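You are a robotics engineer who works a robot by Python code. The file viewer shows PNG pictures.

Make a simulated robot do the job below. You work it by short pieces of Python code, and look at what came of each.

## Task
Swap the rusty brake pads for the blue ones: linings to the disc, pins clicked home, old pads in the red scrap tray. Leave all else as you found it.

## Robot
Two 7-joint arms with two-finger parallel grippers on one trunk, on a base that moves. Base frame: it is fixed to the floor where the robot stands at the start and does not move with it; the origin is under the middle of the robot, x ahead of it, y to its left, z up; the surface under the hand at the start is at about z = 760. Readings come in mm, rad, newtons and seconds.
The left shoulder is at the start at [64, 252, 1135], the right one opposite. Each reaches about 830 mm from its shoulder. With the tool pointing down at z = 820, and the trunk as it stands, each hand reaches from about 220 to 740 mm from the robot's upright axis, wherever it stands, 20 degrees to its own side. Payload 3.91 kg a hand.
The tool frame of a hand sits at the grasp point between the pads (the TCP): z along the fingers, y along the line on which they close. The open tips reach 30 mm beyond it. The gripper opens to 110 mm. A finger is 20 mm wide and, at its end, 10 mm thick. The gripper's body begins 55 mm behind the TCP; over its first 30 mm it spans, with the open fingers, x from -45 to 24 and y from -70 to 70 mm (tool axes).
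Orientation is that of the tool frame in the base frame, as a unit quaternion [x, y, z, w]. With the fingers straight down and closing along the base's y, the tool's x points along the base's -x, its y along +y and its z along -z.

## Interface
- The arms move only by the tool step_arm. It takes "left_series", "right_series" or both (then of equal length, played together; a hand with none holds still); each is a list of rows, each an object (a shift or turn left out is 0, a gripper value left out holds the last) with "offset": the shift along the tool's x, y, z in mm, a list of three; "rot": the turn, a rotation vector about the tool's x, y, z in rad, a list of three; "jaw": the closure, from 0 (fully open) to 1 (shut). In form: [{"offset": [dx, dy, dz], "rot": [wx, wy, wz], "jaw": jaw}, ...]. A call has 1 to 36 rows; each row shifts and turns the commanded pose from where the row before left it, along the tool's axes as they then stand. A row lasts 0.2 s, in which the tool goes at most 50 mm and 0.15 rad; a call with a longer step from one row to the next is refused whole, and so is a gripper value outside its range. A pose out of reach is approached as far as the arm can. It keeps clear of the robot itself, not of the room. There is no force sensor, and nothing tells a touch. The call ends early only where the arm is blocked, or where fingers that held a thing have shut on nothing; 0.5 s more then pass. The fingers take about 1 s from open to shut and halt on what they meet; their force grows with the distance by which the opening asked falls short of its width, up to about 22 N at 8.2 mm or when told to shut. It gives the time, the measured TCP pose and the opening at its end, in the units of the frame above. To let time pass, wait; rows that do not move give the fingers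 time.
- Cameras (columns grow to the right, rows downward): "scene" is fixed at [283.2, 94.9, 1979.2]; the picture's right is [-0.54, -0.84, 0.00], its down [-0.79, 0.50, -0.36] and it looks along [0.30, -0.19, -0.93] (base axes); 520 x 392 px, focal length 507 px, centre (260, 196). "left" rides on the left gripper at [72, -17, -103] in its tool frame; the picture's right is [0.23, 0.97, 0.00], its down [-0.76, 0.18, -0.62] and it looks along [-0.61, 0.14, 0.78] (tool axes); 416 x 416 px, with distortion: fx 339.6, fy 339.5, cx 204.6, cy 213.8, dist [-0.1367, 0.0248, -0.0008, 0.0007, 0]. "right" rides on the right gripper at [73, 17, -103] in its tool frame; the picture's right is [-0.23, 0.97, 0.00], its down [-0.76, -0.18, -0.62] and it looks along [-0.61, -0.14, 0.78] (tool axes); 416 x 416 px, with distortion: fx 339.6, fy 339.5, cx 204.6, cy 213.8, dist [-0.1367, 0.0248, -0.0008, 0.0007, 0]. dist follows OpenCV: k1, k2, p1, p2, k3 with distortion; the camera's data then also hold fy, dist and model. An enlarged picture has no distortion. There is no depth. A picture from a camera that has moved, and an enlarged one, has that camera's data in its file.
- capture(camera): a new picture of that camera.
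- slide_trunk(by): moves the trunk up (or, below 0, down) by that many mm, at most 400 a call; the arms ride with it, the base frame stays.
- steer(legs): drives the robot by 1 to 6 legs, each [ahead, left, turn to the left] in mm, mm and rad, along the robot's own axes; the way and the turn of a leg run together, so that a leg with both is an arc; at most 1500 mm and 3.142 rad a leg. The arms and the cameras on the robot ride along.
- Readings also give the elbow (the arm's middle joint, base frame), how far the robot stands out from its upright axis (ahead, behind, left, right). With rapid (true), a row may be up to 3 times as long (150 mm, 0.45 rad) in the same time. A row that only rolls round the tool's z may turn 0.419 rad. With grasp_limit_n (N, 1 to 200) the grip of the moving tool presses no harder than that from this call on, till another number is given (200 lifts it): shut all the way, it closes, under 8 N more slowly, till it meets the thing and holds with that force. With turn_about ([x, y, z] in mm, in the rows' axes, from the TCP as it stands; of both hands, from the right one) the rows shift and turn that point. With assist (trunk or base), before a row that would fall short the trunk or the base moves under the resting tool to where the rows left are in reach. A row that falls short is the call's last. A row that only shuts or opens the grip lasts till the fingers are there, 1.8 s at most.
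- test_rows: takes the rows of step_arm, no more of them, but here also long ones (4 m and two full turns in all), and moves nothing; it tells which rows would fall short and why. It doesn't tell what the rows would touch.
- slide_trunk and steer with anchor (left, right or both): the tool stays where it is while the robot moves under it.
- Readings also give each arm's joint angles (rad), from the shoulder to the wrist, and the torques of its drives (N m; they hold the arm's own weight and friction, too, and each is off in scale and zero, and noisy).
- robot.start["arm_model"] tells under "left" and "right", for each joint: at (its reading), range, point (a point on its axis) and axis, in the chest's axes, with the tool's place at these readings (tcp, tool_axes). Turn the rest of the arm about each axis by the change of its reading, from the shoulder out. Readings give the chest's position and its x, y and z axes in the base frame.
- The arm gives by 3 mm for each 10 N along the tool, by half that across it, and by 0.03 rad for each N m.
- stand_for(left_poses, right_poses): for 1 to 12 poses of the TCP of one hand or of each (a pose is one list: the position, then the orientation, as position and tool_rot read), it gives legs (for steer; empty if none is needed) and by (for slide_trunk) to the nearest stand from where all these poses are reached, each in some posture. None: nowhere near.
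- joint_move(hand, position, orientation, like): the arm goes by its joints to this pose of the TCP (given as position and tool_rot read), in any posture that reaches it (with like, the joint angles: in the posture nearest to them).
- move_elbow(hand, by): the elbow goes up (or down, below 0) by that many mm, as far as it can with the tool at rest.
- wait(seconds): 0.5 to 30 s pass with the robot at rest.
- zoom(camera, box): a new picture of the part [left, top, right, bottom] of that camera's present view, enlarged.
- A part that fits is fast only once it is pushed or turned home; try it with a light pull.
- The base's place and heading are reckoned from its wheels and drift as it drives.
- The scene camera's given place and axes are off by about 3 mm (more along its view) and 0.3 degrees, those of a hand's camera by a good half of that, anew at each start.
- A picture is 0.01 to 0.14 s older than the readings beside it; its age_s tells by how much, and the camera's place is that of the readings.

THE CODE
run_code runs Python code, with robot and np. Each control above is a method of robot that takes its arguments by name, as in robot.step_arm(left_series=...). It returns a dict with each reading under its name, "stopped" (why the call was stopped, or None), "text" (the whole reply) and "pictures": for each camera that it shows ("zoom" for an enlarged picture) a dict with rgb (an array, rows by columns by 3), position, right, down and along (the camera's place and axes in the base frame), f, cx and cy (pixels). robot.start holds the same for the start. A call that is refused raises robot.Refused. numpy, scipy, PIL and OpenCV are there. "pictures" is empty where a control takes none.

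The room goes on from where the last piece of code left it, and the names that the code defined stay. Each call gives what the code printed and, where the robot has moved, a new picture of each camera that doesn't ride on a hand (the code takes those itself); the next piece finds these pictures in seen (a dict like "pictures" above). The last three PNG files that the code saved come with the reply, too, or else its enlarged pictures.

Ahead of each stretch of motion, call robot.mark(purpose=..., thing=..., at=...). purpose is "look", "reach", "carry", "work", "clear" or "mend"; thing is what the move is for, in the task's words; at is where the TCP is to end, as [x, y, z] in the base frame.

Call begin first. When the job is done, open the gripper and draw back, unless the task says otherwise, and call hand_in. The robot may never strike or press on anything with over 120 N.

Request:
begin()

```text
The code runs in /workdir/runs/start0.
clock: 0.0
left_position: [428.8, -47.5, 1213.9]
left_tool_rot: [0.001, 1.0, 0.0, 0.001]
left_opening: 110.2
left_joint angles: [2.609, 0.04, -1.471, 1.311, -1.04, 1.812, -1.775]
left_joint torques: [9.09, 2.8, 6.33, -1.42, -0.13, -0.07, 0.13]
left_elbow: [343.2, 235.2, 1316.0]
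right_position: [395.4, -441.4, 1138.3]
right_tool_rot: [0.0, 1.0, 0.0, 0.0]
right_opening: 109.9
right_joint angles: [0.356, 2.014, 0.394, 1.878, 2.072, -1.669, 0.447]
right_joint torques: [9.01, 10.5, 7.34, -2.51, -0.14, 0.08, -0.15]
right_elbow: [108.1, -551.1, 1284.9]
trunk travel left (down, up): [-398.0, 116.0]
robot x, y, heading: [-0.9, -2.6, 0.001]
stands out: [474.0, 292.0, 312.0, 625.0]
chest position: [46.0, -0.5, 1143.3]
chest axes: [[0.8912, 0.0, -0.4535], [0.0, 1.0, 0.0], [0.4535, 0.0, 0.8912]]
at 0 s; pictures: scene
```

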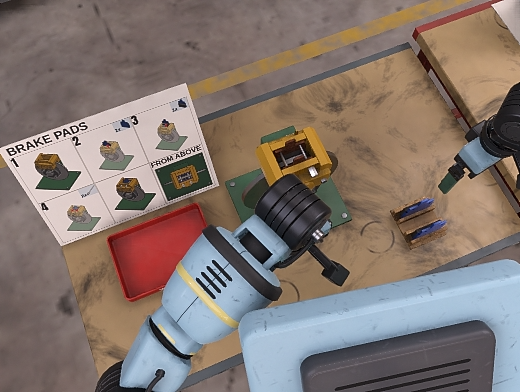

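```python
from PIL import Image
def save(p,name):
    Image.fromarray(p['rgb']).save(name)
for i,b in enumerate([[0,80,220,250],[220,110,360,250],[370,170,470,270]]):
    r=robot.zoom(camera='scene',box=b)
    p=r['pictures']['zoom']; print(p['rgb'].shape, {k:v for k,v in p.items() if k!='rgb'})
    save(p,f'z{i}.png')
print(robot.start.keys())
print(robot.start['arm_model'])
```

```text
(392, 520, 3) {'position': array([ 283.2,   94.9, 1979.2]), 'right': array([-0.5362, -0.8441,  0.    ]), 'down': array([-0.788 ,  0.5005, -0.3584]), 'along': array([ 0.3026, -0.1922, -0.9336]), 'f': 1168.4, 'cx': 599.5, 'cy': 267.5, 'age_s': 0.045}
(392, 520, 3) {'position': array([ 283.2,   94.9, 1979.2]), 'right': array([-0.5362, -0.8441,  0.    ]), 'down': array([-0.788 ,  0.5005, -0.3584]), 'along': array([ 0.3026, -0.1922, -0.9336]), 'f': 1418.7, 'cx': 176.0, 'cy': 240.8, 'age_s': 0.045}
(392, 520, 3) {'position': array([ 283.2,   94.9, 1979.2]), 'right': array([-0.5362, -0.8441,  0.    ]), 'down': array([-0.788 ,  0.5005, -0.3584]), 'along': array([ 0.3026, -0.1922, -0.9336]), 'f': 1986.2, 'cx': -367.2, 'cy': 101.9, 'age_s': 0.045}
dict_keys(['stopped', 'text', 'clock', 'left_position', 'left_tool_rot', 'left_opening', 'left_joint angles', 'left_joint torques', 'left_elbow', 'right_position', 'right_tool_rot', 'right_opening', 'right_joint angles', 'right_joint torques', 'right_elbow', 'trunk travel left (down, up)', 'robot x, y, heading', 'stands out', 'chest position', 'chest axes', 'pictures', 'arm_model'])
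{'left': {'at': [2.60839, 0.04014, -1.47079, 1.31074, -1.04091, 1.81148, -1.77517], 'range': [[-1.15192, 2.96706], [-0.40143, 2.56563], [-2.56563, 2.56563], [0.03491, 2.51327], [-2.86234, 2.86234], [-2.00713, 2.00713], [-3.00197, 3.00197]], 'point': [[20.0, 182.0, 0.0], [20.0, 252.0, 0.0], [70.7, 256.0, 85.9], [187.1, 235.5, 288.9], [208.9, 150.9, 343.1], [222.9, -47.6, 406.5], [247.9, -47.7, 357.5]], 'axis': [[0.0, -1.0, 0.0], [-0.8612, 0.0, 0.5083], [-0.5079, -0.0401, -0.8605], [0.8589, -0.0998, -0.5023], [-0.0671, 0.9505, -0.3035], [0.8722, 0.2036, 0.4447], [-0.4545, 0.0016, 0.8907]], 'slides': [False, False, False, False, False, False, False], 'tcp': [309.2, -47.9, 237.2], 'tool_axes': [[-0.8907, -0.0006, -0.4545], [0.0002, 1.0, -0.0016], [0.4545, -0.0016, -0.8907]]}, 'right': {'at': [0.35552, 2.01376, 0.39392, 1.8778, 2.07136, -1.66906, 0.44663], 'range': [[-1.15192, 2.96706], [-0.40143, 2.56563], [-2.56563, 2.56563], [0.03491, 2.51327], [-2.86234, 2.86234], [-2.00713, 2.00713], [-3.00197, 3.00197]], 'point': [[20.0, -182.0, 0.0], [20.0, -252.0, 0.0], [5.1, -342.2, 40.1], [-7.3, -547.8, 153.1], [69.4, -529.8, 219.1], [227.2, -440.0, 322.5], [252.2, -440.0, 273.5]], 'axis': [[0.0, -1.0, 0.0], [-0.9375, 0.0, -0.3481], [-0.1492, -0.9035, 0.4018], [-0.6502, 0.3957, 0.6485], [0.7552, 0.4299, 0.4948], [0.3848, -0.9019, 0.1962], [0.4541, -0.0001, -0.891]], 'slides': [False, False, False, False, False, False, False], 'tcp': [313.5, -440.1, 153.2], 'tool_axes': [[-0.891, 0.0, -0.4541], [0.0, 1.0, -0.0001], [0.4541, -0.0001, -0.891]]}}
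at 0 s; pictures: z0.png, z1.png, z2.png
```

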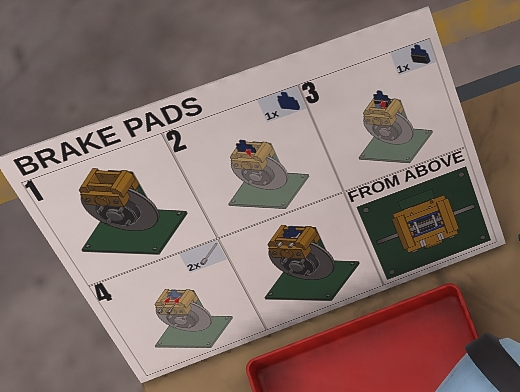

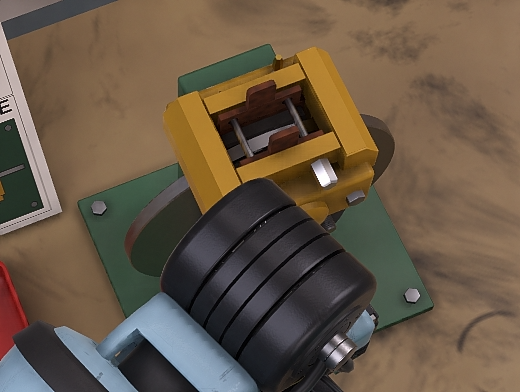

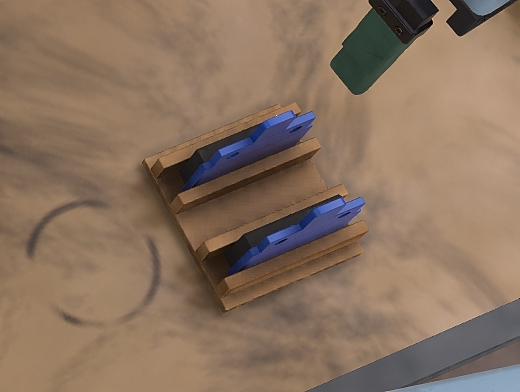

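```python
def zoom(cam,b,name=None):
    p=robot.zoom(camera=cam,box=b)['pictures']['zoom']
    if name: save(p,name)
    return p
def cap(cam,name=None,scale=2):
    p=robot.capture(camera=cam)['pictures'][cam]
    if name:
        im=Image.fromarray(p['rgb']); im=im.resize((im.width*scale,im.height*scale),Image.LANCZOS); im.save(name)
    return p
def mosaic(ps,name,cols=2):
    h=max(p['rgb'].shape[0] for p in ps); w=max(p['rgb'].shape[1] for p in ps)
    rows=(len(ps)+cols-1)//cols
    im=np.zeros((h*rows,w*cols,3),np.uint8)
    for i,p in enumerate(ps):
        a=p['rgb']; im[(i//cols)*h:(i//cols)*h+a.shape[0],(i%cols)*w:(i%cols)*w+a.shape[1]]=a
    Image.fromarray(im).save(name)
ps=[zoom('scene',b) for b in [[15,140,95,200],[80,115,160,175],[135,92,215,152],[45,180,125,240],[100,160,180,220],[145,145,225,205]]]
mosaic(ps,'card.png',3)
a=cap('left');b=cap('right');mosaic([a,b],'hands.png')
zc=zoom('scene',[252,122,342,190],'cal.png')
```

```text
at 0 s; pictures: card.png, hands.png, cal.png
```

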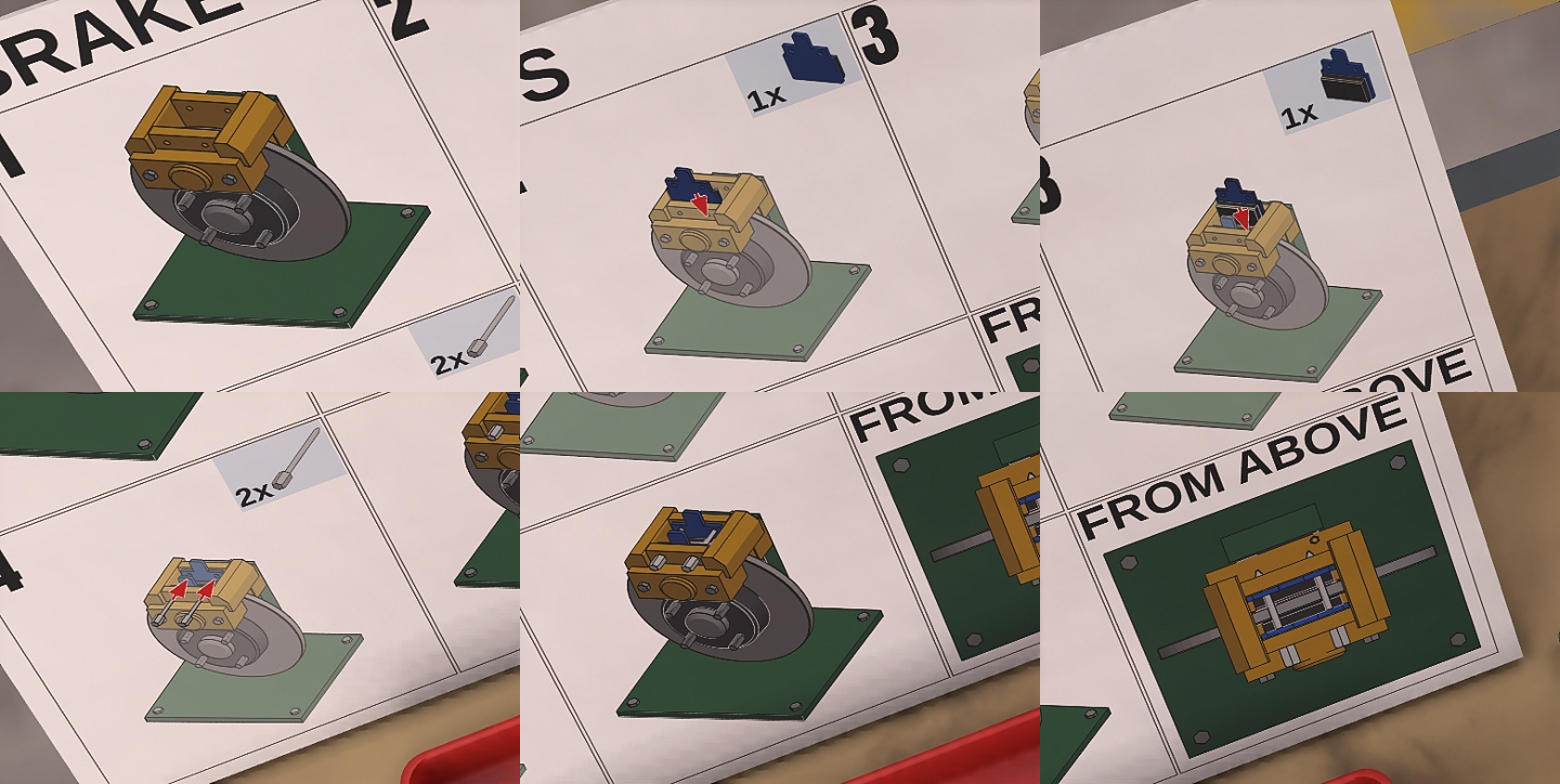

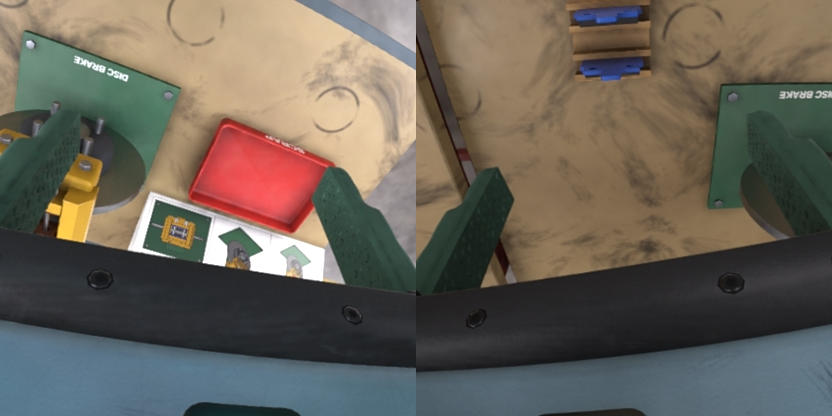

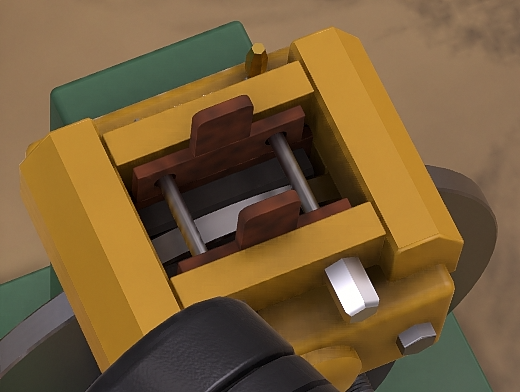

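```python
import cv2
from scipy.spatial.transform import Rotation as Rot
np.set_printoptions(precision=2,suppress=True,linewidth=150)
print({k:v for k,v in a.items() if k!='rgb'})
def ray(p,uv):
    u,v=uv
    if 'dist' in p and p.get('dist') is not None:
        K=np.array([[p['f'],0,p['cx']],[0,p.get('fy',p['f']),p['cy']],[0,0,1]])
        x,y=cv2.undistortPoints(np.array([[[u,v]]],float),K,np.array(p['dist'],float))[0,0]
    else:
        x,y=(u-p['cx'])/p['f'],(v-p['cy'])/p['f']
    d=p['along']+x*p['right']+y*p['down']
    return np.array(p['position'],float),d/np.linalg.norm(d)
def onz(p,uv,z):
    o,d=ray(p,uv); return o+d*(z-o[2])/d[2]
def onplane(p,uv,pt,n):
    o,d=ray(p,uv); return o+d*np.dot(np.array(pt)-o,n)/np.dot(d,n)
def tri(obs):
    A=np.zeros((3,3));bb=np.zeros(3);rs=[]
    for p,uv in obs:
        o,d=ray(p,uv);M=np.eye(3)-np.outer(d,d);A+=M;bb+=M@o;rs.append((o,M))
    X=np.linalg.solve(A,bb)
    return X,np.array([np.linalg.norm(M@(X-o)) for o,M in rs])
def proj(p,X):
    X=np.atleast_2d(X)-p['position']
    x=X@p['right']/(X@p['along']);y=X@p['down']/(X@p['along'])
    if 'dist' in p and p.get('dist') is not None:
        k1,k2,p1,p2,k3=p['dist'];r2=x*x+y*y;s=1+k1*r2+k2*r2*r2
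        x,y=x*s+2*p1*x*y+p2*(r2+2*x*x),y*s+p1*(r2+2*y*y)+2*p2*x*y
    return np.stack([x*p['f']+p['cx'],y*p.get('fy',p['f'])+p['cy']],1)
def big(p,name,s=2):
    im=Image.fromarray(p['rgb']); im.resize((im.width*s,im.height*s),Image.LANCZOS).save(name)
zl=zoom('left',[0,20,220,240]);big(zl,'zl.png')
zr=zoom('right',[140,0,250,110]);big(zr,'zr.png')
zs=zoom('scene',[380,185,467,251]);big(zs,'zs.png')
print(zl['rgb'].shape)
```

```text
{'position': array([ 358.2,  -65. , 1317.6]), 'right': array([-0.23,  0.97, -0.  ]), 'down': array([0.76, 0.18, 0.62]), 'along': array([ 0.61,  0.14, -0.78]), 'f': 339.6, 'cx': 204.6, 'cy': 213.8, 'fy': 339.5, 'dist': array([-0.14,  0.02, -0.  ,  0.  ,  0.  ]), 'model': 'radial', 'age_s': 0.041}
(416, 416, 3)
at 0 s; pictures: zl.png, zr.png, zs.png
```

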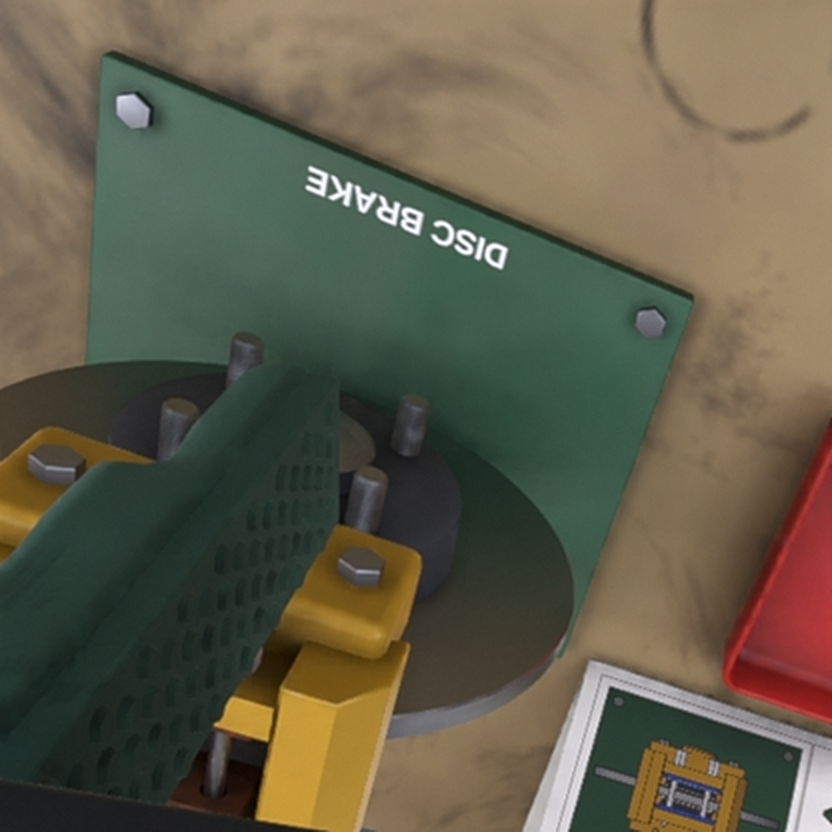

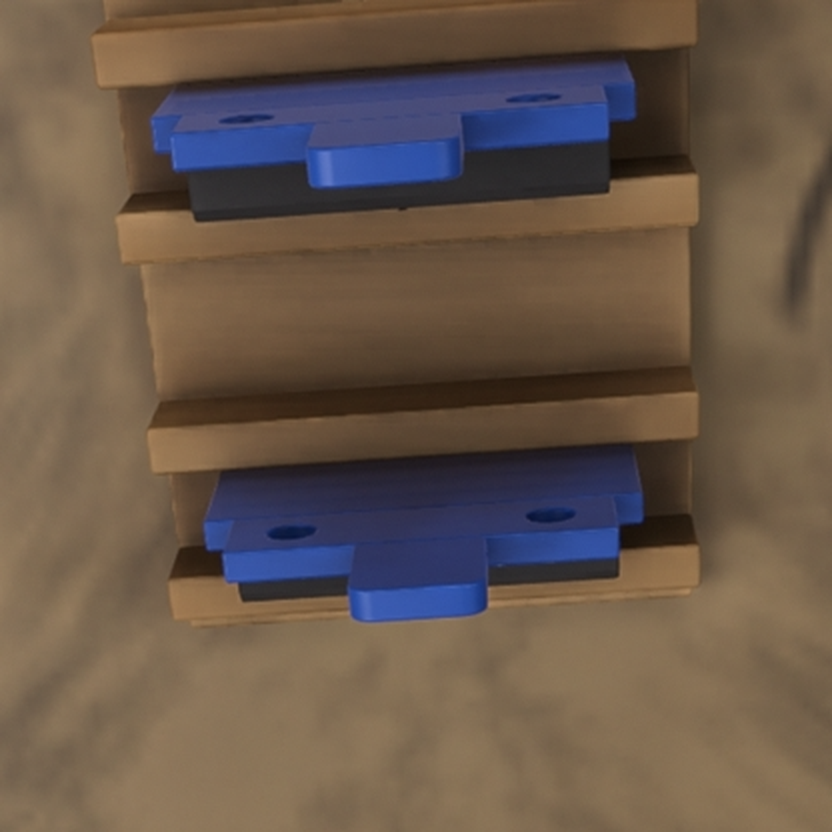

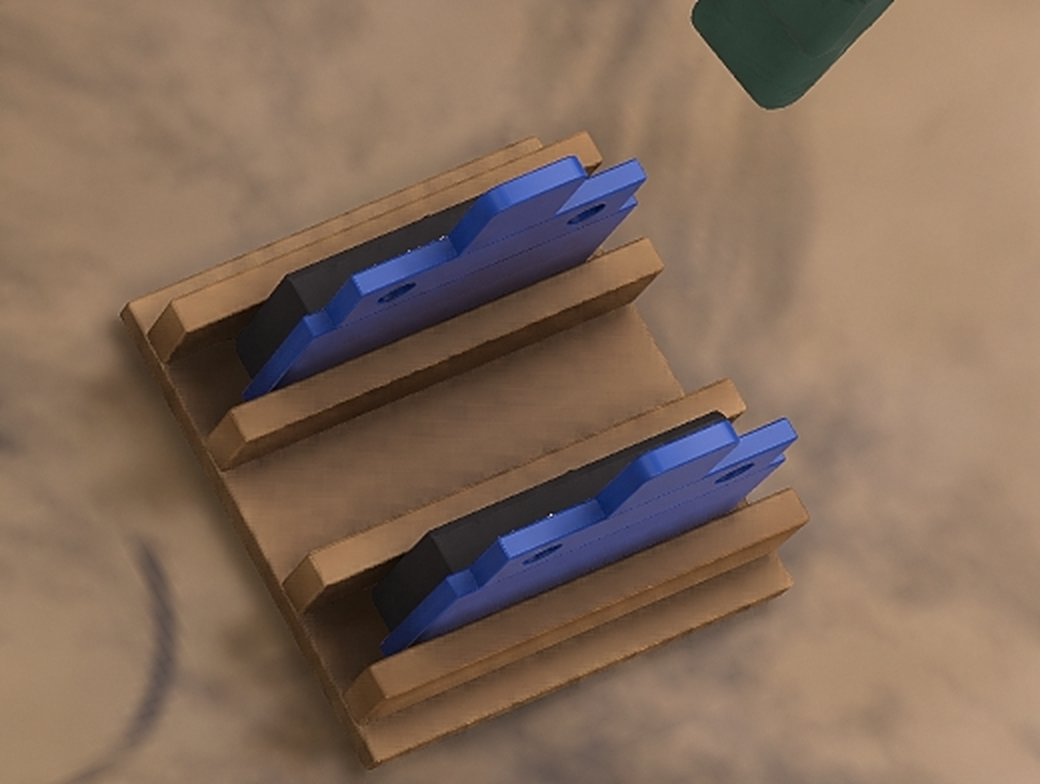

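```python
H=lambda u,v:(u/2,v/2)
for n,r_,s_ in [('far hole -y',(292,532),(587,213)),('far hole +y',(551,514),(397,293)),('near hole -y',(246,119),(735,473)),('near hole +y',(534,97),(542,554)),('far tab',(420,601),(531,184)),('near tab',(385,163),(685,447)),
   ('far shoulder +y near',(618,527),(367,296)),('far shoulder -y near',(224,553),(647,181)),('near shoulder +y near',(608,101),(511,561)),('near shoulder -y near',(172,133),(798,441)),
   ('rail2 +y',(698,391),(246,441)),('rail2 -y',(149,430),(664,269)),('rail3 +y',(697,173),(324,587))]:
    print(n,tri([(zr,H(*r_)),(zs,H(*s_))]))
z1=zoom('scene',[220,110,360,250]);big(z1,'z1.png')
zr2=zoom('right',[270,70,416,240]);big(zr2,'zr2.png')
big(zc,'cal.png')
```

```text
far hole -y (array([ 423.07, -481.06,  822.82]), array([0.91, 0.91]))
far hole +y (array([ 430.17, -436.98,  823.5 ]), array([0.88, 0.88]))
near hole -y (array([ 363.4 , -471.71,  820.02]), array([0.5, 0.5]))
near hole +y (array([ 370.66, -427.02,  822.15]), array([0.36, 0.36]))
far tab (array([ 429.97, -459.25,  855.75]), array([1., 1.]))
near tab (array([ 370.11, -449.61,  855.31]), array([0.24, 0.24]))
far shoulder +y near (array([ 431.54, -426.08,  835.35]), array([1.01, 1.01]))
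far shoulder -y near (array([ 421.35, -491.96,  830.99]), array([1.34, 1.34]))
near shoulder +y near (array([ 372.25, -416.09,  832.9 ]), array([0.59, 0.59]))
near shoulder -y near (array([ 361.47, -482.3 ,  829.14]), array([0.75, 0.75]))
rail2 +y (array([ 426.08, -407.93,  783.81]), array([0.58, 0.58]))
rail2 -y (array([ 409.74, -507.58,  781.02]), array([1.11, 1.11]))
rail3 +y (array([ 392.36, -402.24,  782.73]), array([0.47, 0.47]))
at 0 s; pictures: z1.png, zr2.png, cal.png
```

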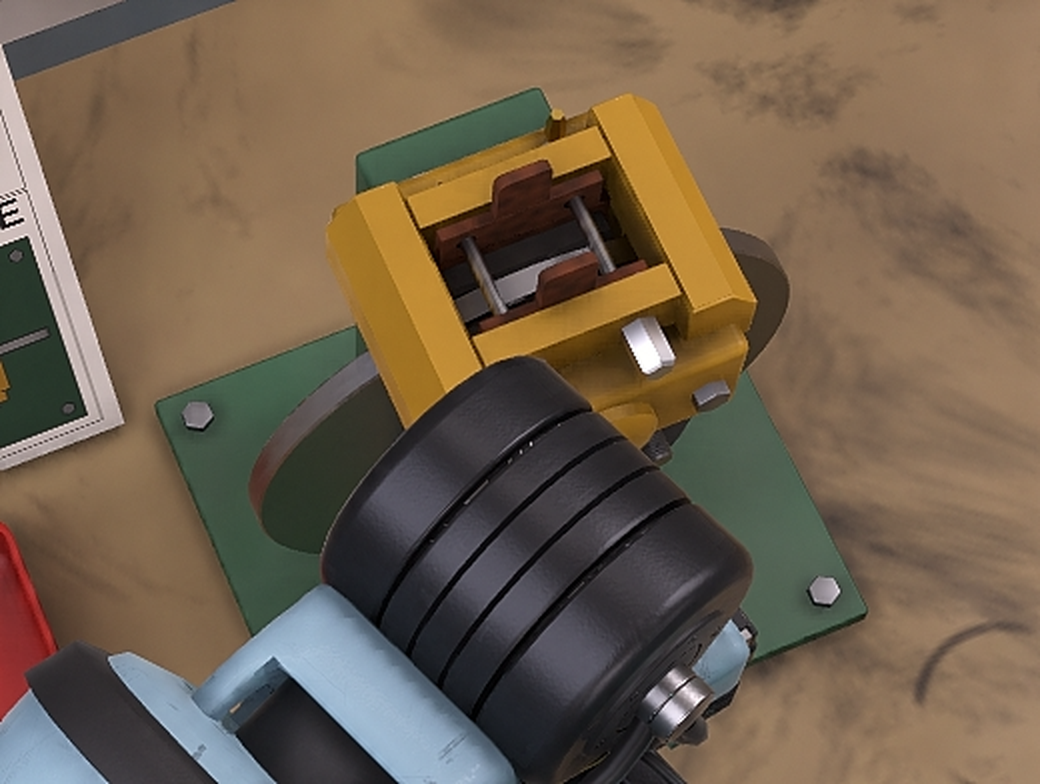

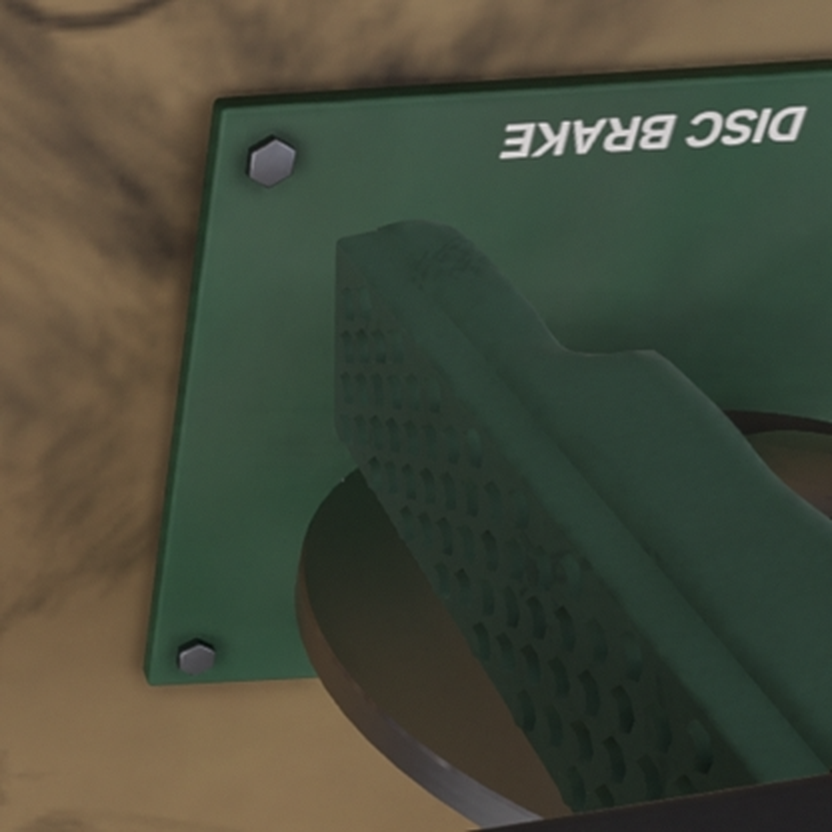

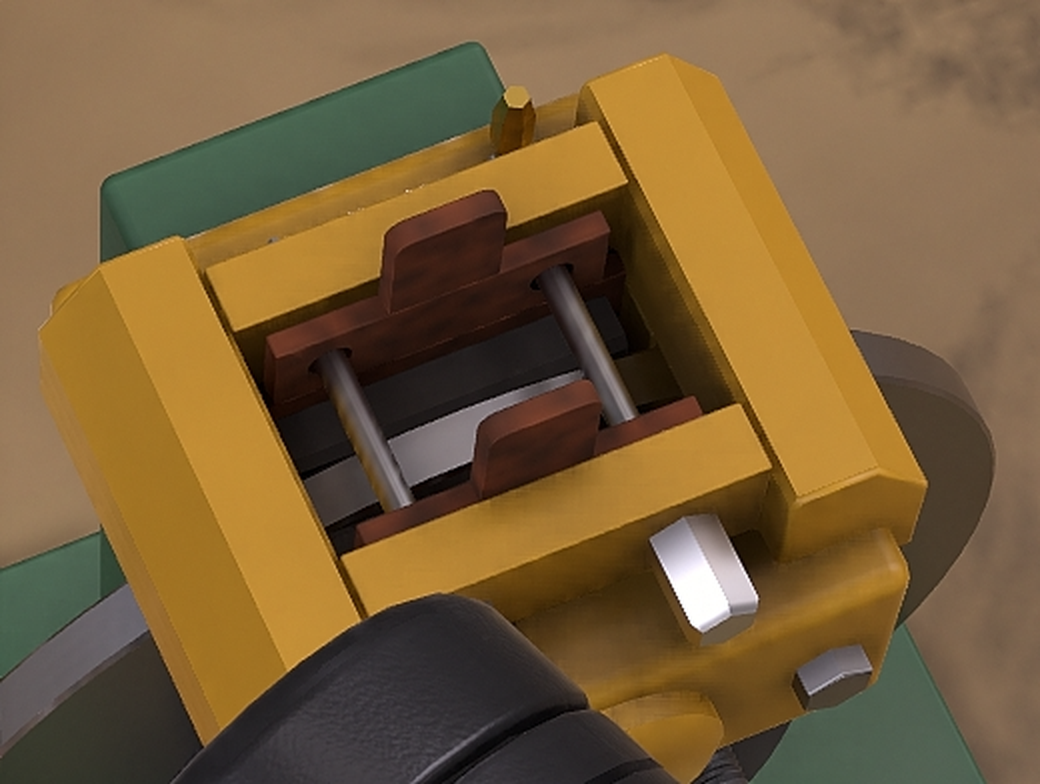

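```python
print('bolt near -y',tri([(z1,H(824,590)),(zr2,H(271,162)),(zl,H(132,110))]))
print(tri([(z1,H(824,590)),(zr2,H(271,162))]),tri([(zl,H(132,110)),(zr2,H(271,162))]))
zb=775
for n,p,uv in [('near -y s',z1,(824,590)),('near -y r',zr2,(271,162)),('near -y l',zl,(132,110)),('near +y l',zl,(651,323)),('far -y r',zr2,(196,659)),('far +y s',z1,(197,414))]:
    print(n,onz(p,H(*uv),zb))
print('cal bolt -y',tri([(zc,H(836,688)),(zl,H(55,457))]))
print('far pad hole +y',tri([(zc,H(331,361)),(zl,H(214,793))]))
for z in [990,1000,1010,1020]:
    P=[onz(zc,H(*uv),z) for uv in [(206,268),(597,122),(627,181),(236,331),(341,556),(739,404),(772,467)]]
    print(z,np.array(P)[:,:2].tolist(), np.degrees(np.arctan2(*(P[0]-P[1])[[0,1]])),np.degrees(np.arctan2(*(P[1]-P[6])[[1,0]])))
s0=robot.start['pictures']['scene']
for uv in [(107,237),(199,202),(128,301)]: print('tray',onz(s0,uv,795))
for uv in [(224,119),(335,163),(302,234),(188,196)]: print('tray l',onz(a,uv,795))
for uv in [(62,247),(410,45),(520,240),(100,375)]: print('table',onz(s0,uv,760))
```

```text
bolt near -y (array([ 516.77, -304.9 ,  774.16]), array([1.01, 0.42, 0.7 ]))
(array([ 517.17, -304.61,  772.7 ]), array([0.55, 0.55])) (array([ 516.7 , -305.33,  774.99]), array([0.08, 0.08]))
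near -y s [ 516.21 -303.61  775.  ]
near -y r [ 516.78 -305.34  775.  ]
near -y l [ 516.61 -305.29  775.  ]
near +y l [554.68 -79.63 775.  ]
far -y r [ 702.92 -336.89  775.  ]
far +y s [ 739.68 -110.79  775.  ]
cal bolt -y (array([ 557.15, -240.97,  992.41]), array([0.79, 0.79]))
far pad hole +y (array([ 647.72, -187.43, 1030.64]), array([0.19, 0.19]))
990 [[692.2391724751499, -190.06724057089852], [678.3364188620209, -269.7448817753019], [664.8590131479298, -267.46754973232237], [678.1401699629449, -187.67947101778938], [628.9711019047056, -178.9817286914658], [615.0309708940516, -258.8051158508007], [601.0898637898019, -256.61851128242097]] 9.897752328468625 -9.644048736340617
1000 [[688.1041222075079, -187.18645568845912], [674.341914021119, -266.05862134490064], [661.0007538156619, -263.8043112594926], [674.1476490373186, -184.82282452549472], [625.4756398959642, -176.213009234415], [611.6764321668575, -255.22944747382124], [597.87625821166, -253.06494768271997]] 9.89775232846858 -9.644048736340686
1010 [[683.9690719398658, -184.30567080601983], [670.347409180217, -262.37236091449927], [657.1424944833941, -260.1410727866628], [670.1551281116924, -181.96617803320007], [621.9801778872227, -173.44428977736416], [608.3218934396632, -251.65377909684193], [594.6626526335181, -249.51138408301895]] 9.897752328468563 -9.644048736340707
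1020 [[679.8340216722238, -181.4248859235805], [666.352904339315, -258.6861004840979], [653.2842351511264, -256.477834313833], [666.1626071860662, -179.1095315409054], [618.4847158784812, -170.67557032031337], [604.967354712469, -248.0781107198625], [591.449047055376, -245.957820483318]] 9.89775232846862 -9.644048736340672
tray [776.2  221.83 795.  ]
tray [735.01 -11.99 795.  ]
tray [611.  249.3 795. ]
tray l [565.71  15.58 795.  ]
tray l [597.52 231.12 795.  ]
tray l [770.8 240.8 795. ]
tray l [730.11 -10.38 795.  ]
table [827.39 331.3  760.  ]
table [ 841.63 -776.94  760.  ]
table [ 231.43 -640.45  760.  ]
table [505.76 383.71 760.  ]
at 0 s; pictures: none, as the robot has not moved
```

```python
th=np.radians(-9.65)
U=np.array([np.cos(th),np.sin(th),0]);V=np.array([-np.sin(th),np.cos(th),0]);Z=np.array([0,0,1.])
print(tri([(zc,H(341,556)),(zl,H(268,741))]))
zt=1041
P=np.array([onz(zc,H(*uv),zt) for uv in [(627,181),(236,331),(341,556),(739,404)]]);C=P.mean(0);C[2]=0
def loc(X): 
    X=np.array(X)-C; return np.array([X@U,X@V,X[...,2]]).T
def W(u,v,z): return C+u*U+v*V+z*Z
print(C)
for uv in [(206,268),(597,122),(627,181),(236,331),(341,556),(739,404),(772,467)]: print(uv,loc(onz(zc,H(*uv),zt)))
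for z in (1041,1044,1047):
    print(z,[loc(onz(zc,H(*uv),z))[:2] for uv in [(587,84),(666,54),(800,501),(878,468)]],[loc(onz(zl,H(*uv),z))[:2] for uv in [(283,686),(333,708)]])
for uv in [(686,517),(729,617)]: print('ridge',loc(onplane(zc,H(*uv),W(0,-22.5,0),V)))
for uv in [(331,361),(551,276)]: print('hole',loc(onz(zc,H(*uv),1030.6)))
for uv in [(443,212),(537,403)]: print('tab',loc(onplane(zc,H(*uv),W(0,0,0),V)))
zp=zoom('scene',[300,155,336,182]);big(zp,'zp.png')
zf=zoom('left',[290,150,416,300]);big(zf,'zf.png')
```

```text
(array([ 610.98, -165.16, 1041.38]), array([0.4, 0.4]))
[ 628.01 -206.83    0.  ]
(206, 268) [  37.26   38.24 1041.  ]
(597, 122) [  36.93  -38.47 1041.  ]
(627, 181) [  23.96  -38.48 1041.  ]
(236, 331) [  23.7    38.23 1041.  ]
(341, 556) [ -23.66   38.55 1041.  ]
(739, 404) [ -24.   -38.3 1041. ]
(772, 467) [ -37.39  -38.48 1041.  ]
1041 [array([ 44.68, -40.02]), array([ 44.72, -55.79]), array([-45.26, -40.22]), array([-44.8 , -55.64])] [array([-46.44,  38.96]), array([-43.93,  53.92])]
1044 [array([ 43.29, -39.12]), array([ 43.33, -54.85]), array([-46.36, -39.33]), array([-45.91, -54.7 ])] [array([-49.08,  39.56]), array([-46.59,  54.36])]
1047 [array([ 41.9 , -38.23]), array([ 41.94, -53.9 ]), array([-47.46, -38.43]), array([-47.01, -53.75])] [array([-51.72,  40.17]), array([-49.26,  54.8 ])]
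ridge [ -37.48  -22.5  1033.47]
ridge [ -56.49  -22.5  1029.38]
hole [  16.18   22.62 1030.6 ]
hole [  16.38  -20.86 1030.6 ]
tab [  21.78    0.   1061.71]
tab [ -18.3    -0.   1061.56]
at 0 s; pictures: zp.png, zf.png
```

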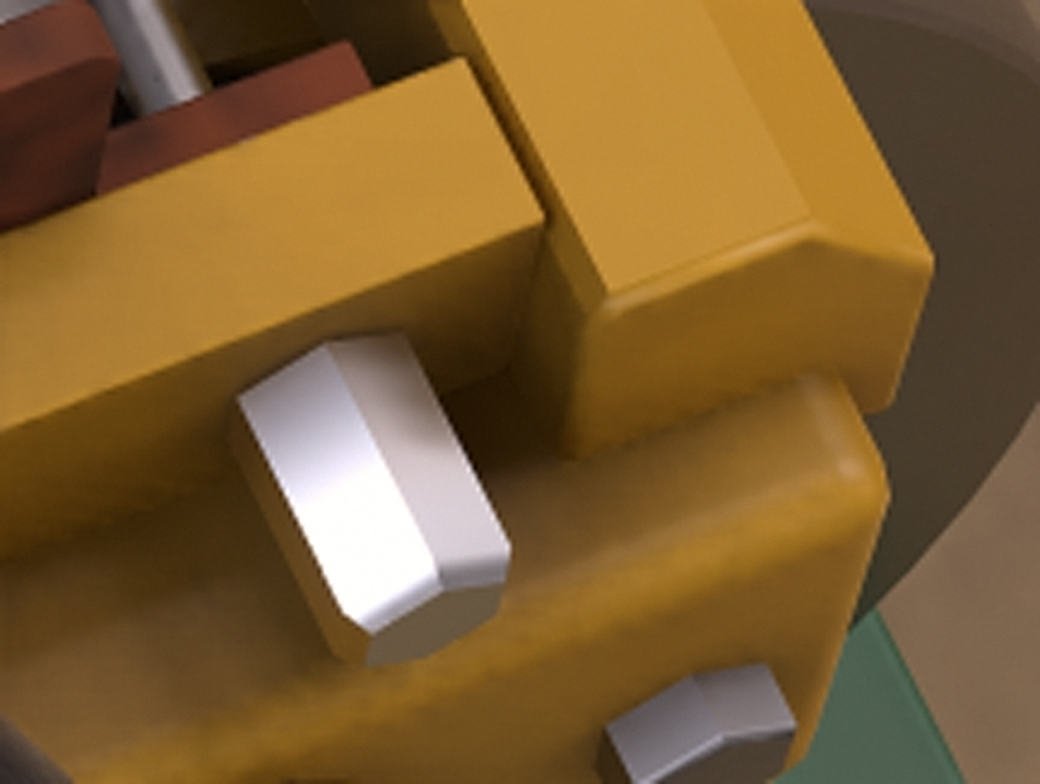

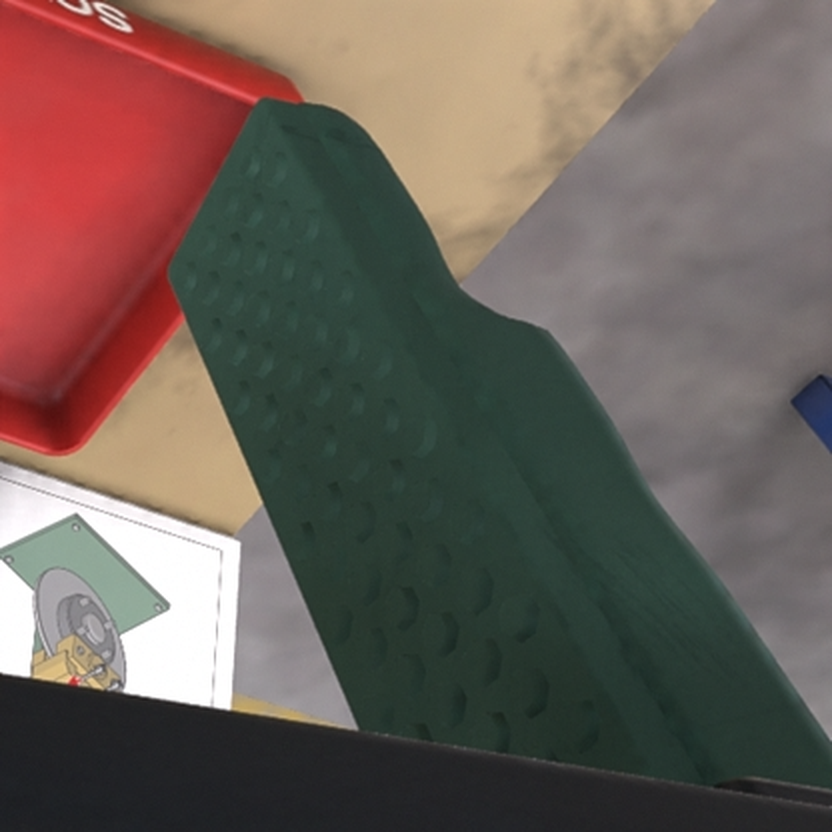

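```python
S=dict(robot.start)
def pose(h,r=None):
    r=r or S
    return np.array(r[h+'_position'],float),Rot.from_quat(r[h+'_tool_rot'])
pl,Rl=pose('left')
for uv in [(260,99),(168,273),(358,728),(280,125),(720,785)]:
    X=onplane(zf,H(*uv),pl+Rl.apply([0,55,0]),Rl.apply([0,1,0]));print(Rl.inv().apply(X-pl))
for uv in [(350,118),(460,288),(548,330),(650,490),(830,750)]:
    X=onplane(zf,H(*uv),pl+Rl.apply([9,0,0]),Rl.apply([1,0,0]));print('back',Rl.inv().apply(X-pl))
for uv in [(236,397),(329,343),(403,333),(230,440),(510,367)]: print('head at wall',loc(onplane(zp,H(*uv),W(-37.4,0,0),U)))
print(loc(onplane(zp,H(570,458),W(-45,0,0),U)))
for uv in [(441,587)]: print(loc(onz(zp,H(*uv),1033.5)))
AM=robot.start['arm_model']
def fk(h,q,r=None,full=False):
    r=r or S;m=AM[h];R=Rot.identity();t=np.zeros(3);pts=[]
    for i in range(7):
        p=np.array(m['point'][i]);ax=np.array(m['axis'][i]);ax=ax/np.linalg.norm(ax)
        pts.append(R.apply(p)+t)
        Ri=Rot.from_rotvec(ax*(q[i]-m['at'][i]))
        t=t+R.apply(p-Ri.apply(p));R=R*Ri
    Rc=Rot.from_matrix(np.array(r['chest axes']).T);pc=np.array(r['chest position'])
    P=Rc.apply(R.apply(m['tcp'])+t)+pc;Rt=Rc*R*Rot.from_matrix(np.array(m['tool_axes']).T)
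    if full: return P,Rt,Rc.apply(pts)+pc
    return P,Rt
print(fk('left',S['left_joint angles'],full=True)[2]);print(fk('right',S['right_joint angles'],full=True)[2])
def frame(x,z):
    z=np.array(z,float);z/=np.linalg.norm(z);x=np.array(x,float);x=x-z*(x@z);x/=np.linalg.norm(x)
    return Rot.from_matrix(np.array([x,np.cross(z,x),z]).T)
def Rpin(tilt,top):
    t=np.radians(tilt);z=np.sin(t)*U-np.cos(t)*Z;x=np.cos(t)*U+np.sin(t)*Z
    return frame(x if top else -x,z)
def rows_from(p0,R0,poses):
    rows=[]
    for e in poses:
        p,R=e[0],e[1]
        d={'offset':R0.inv().apply(p-p0).tolist(),'rot':(R0.inv()*R).as_rotvec().tolist()}
        if len(e)>2 and e[2] is not None: d['jaw']=float(np.clip(e[2],0,1))
        rows.append(d);p0,R0=p,R
    return rows
for tilt,top in [(90,1),(60,1),(45,1),(30,1),(30,0),(20,0),(0,0)]:
    R=Rpin(tilt,top);p=W(-50,22.5,1027)-R.apply([0,0,25])
    print(tilt,top,robot.test_rows(left_series=rows_from(pl,Rl,[(p-100*U+30*Z,R),(p,R),(p-110*U,R)]))['text'])
```

```text
[ 7.83 55.   28.57]
[-10.95  55.    28.33]
[-11.19  55.   -24.66]
[ 8.3  55.   23.54]
[ 11.73  55.   -46.73]
back [ 9.   62.01 26.23]
back [ 9.   62.21  1.98]
back [ 9.   67.94 -1.4 ]
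back [  9.    67.36 -18.7 ]
back [  9.    67.67 -39.98]
head at wall [ -37.4   -15.6  1030.11]
head at wall [ -37.4   -22.52 1033.47]
head at wall [ -37.4   -28.68 1029.91]
head at wall [ -37.4   -15.89 1022.35]
head at wall [ -37.4   -38.78 1015.34]
[ -45.    -40.17 1013.77]
[ -57.52  -21.87 1033.5 ]
[[  63.82  181.5  1134.23]
 [  63.82  251.5  1134.23]
 [ 147.94  255.49 1187.85]
 [ 343.67  234.95 1316.09]
 [ 387.63  150.33 1354.5 ]
 [ 428.79  -48.2  1404.61]
 [ 428.83  -48.26 1349.6 ]]
[[  63.82 -182.5  1134.23]
 [  63.82 -252.5  1134.23]
 [  68.71 -342.69 1176.75]
 [ 108.86 -548.26 1283.15]
 [ 207.14 -530.23 1307.23]
 [ 394.64 -440.38 1327.88]
 [ 394.71 -440.36 1272.88]]
90 1 left hand would fall short: row 1, 2, 3 (row 1: joint 5 at its end (1 is at the shoulder); short by 54.0 mm and 0.855 rad; another posture of the arm reaches the last pose; with assist the robot looks for a place from which the rows are in reach)
60 1 every row is in reach
45 1 every row is in reach
30 1 left hand would fall short: row 1, 2 (row 1: the arm would meet the robot's body; short by 5.0 mm and 0.087 rad; another posture of the arm reaches the last pose; with assist the robot looks for a place from which the rows are in reach)
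30 0 left hand would fall short: row 2 (row 2: the arm would meet the robot's body; short by 46.0 mm and 0.0 rad; another posture of the arm reaches the last pose; with assist the robot looks for a place from which the rows are in reach)
20 0 left hand would fall short: row 1, 2, 3 (row 1: the arm would meet the robot's body; short by 23.0 mm and 0.052 rad; another posture of the arm reaches the last pose; with assist the robot looks for a place from which the rows are in reach)
0 0 left hand would fall short: row 1, 2, 3 (row 1: the arm would meet the robot's body; short by 68.0 mm and 0.052 rad; no clear posture reaches the last pose from here; it does with the base 100.0 mm ahead and 0.0 to the left; it does with the tool turned by [-0.262, 0.035, 0.0] rad about the base axes; with assist the robot looks for a place from which the rows are in reach)
at 0 s; pictures: scene
```

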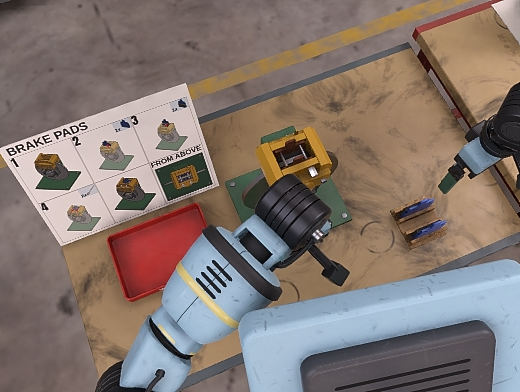

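```python
from scipy.spatial.transform import Slerp
from scipy.ndimage import gaussian_filter1d
CMD={h:pose(h) for h in ('left','right')}
JAW={'left':0.,'right':0.}
jw=lambda mm:1-mm/110.
def plan(p0,R0,wps,vmax=40,wmax=0.13,blend=15,n=None,j0=None,j1=None,jspan=(0,0.8)):
    """smooth path through waypoints [(p,R)], corners rounded, eased in and out"""
    Ps=[p0]+[np.array(w[0],float) for w in wps];Rs=[R0]+[w[1] for w in wps]
    vs=[(w[2] if len(w)>2 else vmax) for w in wps]
    T=[0]
    for i in range(len(wps)):
        T.append(T[-1]+max(np.linalg.norm(Ps[i+1]-Ps[i])/vs[i],(Rs[i].inv()*Rs[i+1]).magnitude()/wmax,1e-3))
    T=np.array(T);sl=Slerp(T,Rot.concatenate(Rs));Ps=np.array(Ps)
    def lin(t): return np.array([np.interp(t,T,Ps[:,k]) for k in range(3)])
    def pos(t):
        for i in range(1,len(T)-1):
            la,lb=np.linalg.norm(Ps[i]-Ps[i-1]),np.linalg.norm(Ps[i+1]-Ps[i])
            if la<1e-6 or lb<1e-6: continue
            r=min(blend,la/2,lb/2);ta=T[i]-r/la*(T[i]-T[i-1]);tb=T[i]+r/lb*(T[i+1]-T[i])
            if ta<t<tb:
                s=(t-ta)/(tb-ta);return (1-s)**2*lin(ta)+2*s*(1-s)*Ps[i]+s*s*lin(tb)
        return lin(t)
    N=n or int(np.ceil(T[-1]+(2 if T[-1]>2 else 1)))
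    w=np.minimum(1,np.minimum(np.arange(N)+1,N-np.arange(N))/3.);ts=np.cumsum(w)/w.sum()*T[-1];ts[-1]=T[-1]
    out=[]
    for k,t in enumerate(ts):
        j=None
        if j1 is not None: j=j0+(j1-j0)*np.clip(((k+1)/N-jspan[0])/(jspan[1]-jspan[0]),0,1)
        out.append((pos(t),sl(min(t,T[-1])),j))
    return out
def P_(h,wps,open_mm=None,**k):
    if open_mm is not None: k.update(j0=JAW[h],j1=jw(open_mm))
    return plan(*CMD[h],wps,**k)
def test(**paths):
    return robot.test_rows(**{h+'_series':rows_from(*CMD[h],p) for h,p in paths.items()})['text']
TIP=29.
def tip(h):
    p,R=pose(h);return p+R.apply([0,0,TIP])
def report(hs):
    for h in hs:
        p,R=pose(h);d=p-CMD[h][0]
        print(h,'tcp',p,'tip loc',loc(tip(h)),'err uvz',np.array([d@U,d@V,d[2]]),'rot err deg',np.degrees((R*CMD[h][1].inv()).as_rotvec()),'open',S[h+'_opening'],'q',S[h+'_joint angles'])
    print('t',S['clock'],'chest',S['chest position'],'base',S['robot x, y, heading'])
def run(extra={},quiet=False,**paths):
    N=max(len(p) for p in paths.values())
    paths={h:list(p)+[p[-1]]*(N-len(p)) for h,p in paths.items()}
    for i in range(0,N,36):
        r=robot.step_arm(**{h+'_series':rows_from(*CMD[h],p[i:i+36]) for h,p in paths.items()},**extra)
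        S.update(r)
        for h,p in paths.items():
            CMD[h]=p[i:i+36][-1][:2]
            for e in p[i:i+36]:
                if len(e)>2 and e[2] is not None: JAW[h]=e[2]
        if r['stopped']:
            print('STOPPED',r['stopped'],r['text']);break
    if not quiet: report(paths)
    return r
def at_tip(X,R): return X-R.apply([0,0,TIP])
for tilt in [65,70,75,80]:
    R=Rpin(tilt,1);p=at_tip(W(-49,22.2,1027),R)
    pa=P_('left',[(p-70*U+10*Z,R)])
    print(tilt,len(pa),test(left=pa+[(p,R),(p-125*U,R)]))
Rv=Rpin(0,0)
p=at_tip(W(-56,-22.2,1021),Rv)
print('right pin',test(right=[(p-40*U+50*Z,Rv),(p,Rv),(p-125*U,Rv),(at_tip(W(-230,-100,761),Rv),Rv)]))
for sg in (1,-1):
    Rp=frame(sg*V,-Z)
    print('pads',sg,test(right=[(at_tip(W(-20,0,1100),Rp),Rp),(at_tip(W(20,0,1045),Rp),Rp),(at_tip(W(20,0,1135),Rp),Rp),(at_tip(np.array([430,-459,900]),Rp),Rp),(at_tip(np.array([370,-450,838]),Rp),Rp)]))
print(loc(np.array([[231,-640,760],[505,384,760],[516.7,-305.3,775],[670,120,770],[430,-459,855],[370,-450,855]])))
```

```text
65 26 every row is in reach
70 26 every row is in reach
75 26 every row is in reach
80 26 every row is in reach
right pin every row is in reach
pads 1 right hand would fall short: row 1, 2, 3, 4 (row 1: joint 2 at its end (1 is at the shoulder); short by 42.0 mm and 0.227 rad; another posture of the arm reaches the last pose; with assist the robot looks for a place from which the rows are in reach)
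pads -1 right hand would fall short: row 1, 2, 3, 4 (row 1: joint 2 at its end (1 is at the shoulder); short by 43.0 mm and 0.192 rad; another posture of the arm reaches the last pose; with assist the robot looks for a place from which the rows are in reach)
[[-318.78 -493.59  760.  ]
 [-220.31  561.85  760.  ]
 [ -93.23 -115.73  775.  ]
 [ -13.39  329.25  770.  ]
 [-152.93 -281.79  855.  ]
 [-213.59 -282.98  855.  ]]
at 0 s; pictures: scene
```

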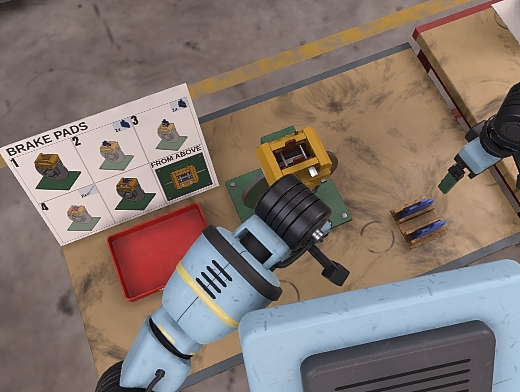

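```python
def PQ(p,R): return list(map(float,p))+list(map(float,R.as_quat()))
RpA=frame(V,-Z);RpB=frame(-V,-Z)
rp=[PQ(at_tip(W(20,0,1135),RpA),RpA),PQ(at_tip(W(20,0,1135),RpB),RpB),PQ(at_tip(W(20,0,1045),RpA),RpA),PQ(at_tip(np.array([370,-450,838]),RpA),RpA),PQ(at_tip(W(-230,-100,761),Rv),Rv),PQ(at_tip(W(-180,-22,1021),Rv),Rv)]
R=Rpin(80,1);p=at_tip(W(-49,22.2,1027),R)
print(robot.stand_for(right_poses=rp,left_poses=[PQ(p,R),PQ(p-125*U,R)])['text'])
from scipy.optimize import least_squares
def ik(h,p,R,q0,dz=0,dxy=(0,0),margin=0.05):
    r=dict(S);r['chest position']=np.array(S['chest position'])+[dxy[0],dxy[1],dz]
    rg=np.array(AM[h]['range']);lo,hi=rg[:,0]+margin,rg[:,1]-margin;mid=rg.mean(1);hw=(rg[:,1]-rg[:,0])/2
    def f(q):
        P,Rt=fk(h,q,r);return np.r_[P-p,200*(Rt*R.inv()).as_rotvec(),1.0*((q-mid)/hw)**5]
    s=least_squares(f,np.clip(q0,lo+1e-3,hi-1e-3),bounds=(lo,hi),max_nfev=100)
    return s.x,np.linalg.norm(s.fun[:6]),fk(h,s.x,r,True)[2][3]
for dz in (0,60,110):
    print('dz',dz)
    for e in rp: print(ik('right',np.array(e[:3]),Rot.from_quat(e[3:]),S['right_joint angles'],dz))
    print('L',ik('left',p,R,[1.5,0.3,-1,1.5,0,0,0],dz))
```

```text
legs: [[75.0, -75.0, 0.0], [0.0, 0.0, 0.262]]
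by: 100.0
dz 0
(array([-0.73,  2.52,  1.57,  1.28,  1.78, -1.64,  2.43]), np.float64(65.65111864574648), array([ 331.33, -423.21, 1239.02]))
(array([-0.73,  2.52,  1.57,  1.28,  1.78, -1.64, -0.71]), np.float64(65.56931223732603), array([ 331.33, -423.21, 1239.03]))
(array([-0.88,  2.52,  1.57,  1.32,  1.7 , -1.57,  2.45]), np.float64(49.543443610679994), array([ 343.95, -423.21, 1198.05]))
(array([ 0.05,  1.83,  0.01,  2.09,  1.57, -1.09,  2.32]), np.float64(0.001743224715474034), array([ 125.68, -574.51, 1198.76]))
(array([-0.82,  2.3 ,  0.67,  2.16,  1.32, -0.9 ,  1.49]), np.float64(0.003501112837547578), array([ 297.37, -487.6 , 1177.42]))
(array([-0.57,  2.37,  1.25,  1.98,  1.94, -1.48,  1.3 ]), np.float64(0.0045106407164982746), array([ 291.4 , -464.49, 1256.52]))
L (array([ 1.77, -0.16, -1.53,  1.53, -0.09, -1.53, -1.66]), np.float64(0.0036940459021565226), array([ 376.01,  167.64, 1049.57]))
dz 60
(array([-0.83,  2.52,  1.57,  1.31,  1.73, -1.6 ,  2.44]), np.float64(53.99517571284474), array([ 340.35, -423.21, 1272.19]))
(array([-0.83,  2.52,  1.57,  1.31,  1.73, -1.6 , -0.7 ]), np.float64(53.91456325120054), array([ 340.34, -423.21, 1272.2 ]))
(array([-0.98,  2.52,  1.57,  1.34,  1.64, -1.51,  2.46]), np.float64(43.42365959715883), array([ 349.06, -423.21, 1228.64]))
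(array([-0.36,  1.81,  0.26,  2.03,  1.46, -0.98,  2.36]), np.float64(0.0020737192323089615), array([ 147.71, -573.8 , 1231.82]))
(array([-0.96,  2.38,  0.63,  2.04,  1.21, -0.79,  1.56]), np.float64(0.006441417096588914), array([ 318.8 , -468.28, 1204.52]))
(array([-0.66,  2.37,  1.18,  2.03,  1.82, -1.38,  1.34]), np.float64(0.004276284215487533), array([ 301.71, -465.64, 1292.55]))
L (array([ 1.58, -0.17, -1.5 ,  1.47, -0.29, -1.45, -1.68]), np.float64(0.0034273654049503657), array([ 353.58,  167.26, 1050.68]))
dz 110
(array([-0.91,  2.52,  1.57,  1.33,  1.68, -1.55,  2.45]), np.float64(47.09002540821121), array([ 345.97, -423.21, 1298.39]))
(array([-0.91,  2.52,  1.57,  1.33,  1.68, -1.55, -0.69]), np.float64(47.01023968192326), array([ 345.97, -423.21, 1298.4 ]))
(array([-1.07,  2.52,  1.57,  1.35,  1.58, -1.45,  2.46]), np.float64(41.17833167453593), array([ 350.98, -423.21, 1253.38]))
(array([ 0.57,  1.31, -0.5 ,  1.95,  1.17, -1.31,  2.25]), np.float64(0.0010836549529250545), array([  99.9 , -569.93, 1146.16]))
(array([-1.09,  2.45,  0.62,  1.92,  1.14, -0.7 ,  1.61]), np.float64(0.01017817854703122), array([ 332.47, -450.13, 1222.92]))
(array([-0.74,  2.38,  1.12,  2.04,  1.72, -1.28,  1.37]), np.float64(0.004680883619744377), array([ 311.21, -462.77, 1323.4 ]))
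L (array([ 1.46, -0.17, -1.51,  1.4 , -0.41, -1.38, -1.66]), np.float64(0.0033827762619584524), array([ 333.87,  165.85, 1067.04]))
at 0 s; pictures: scene
```

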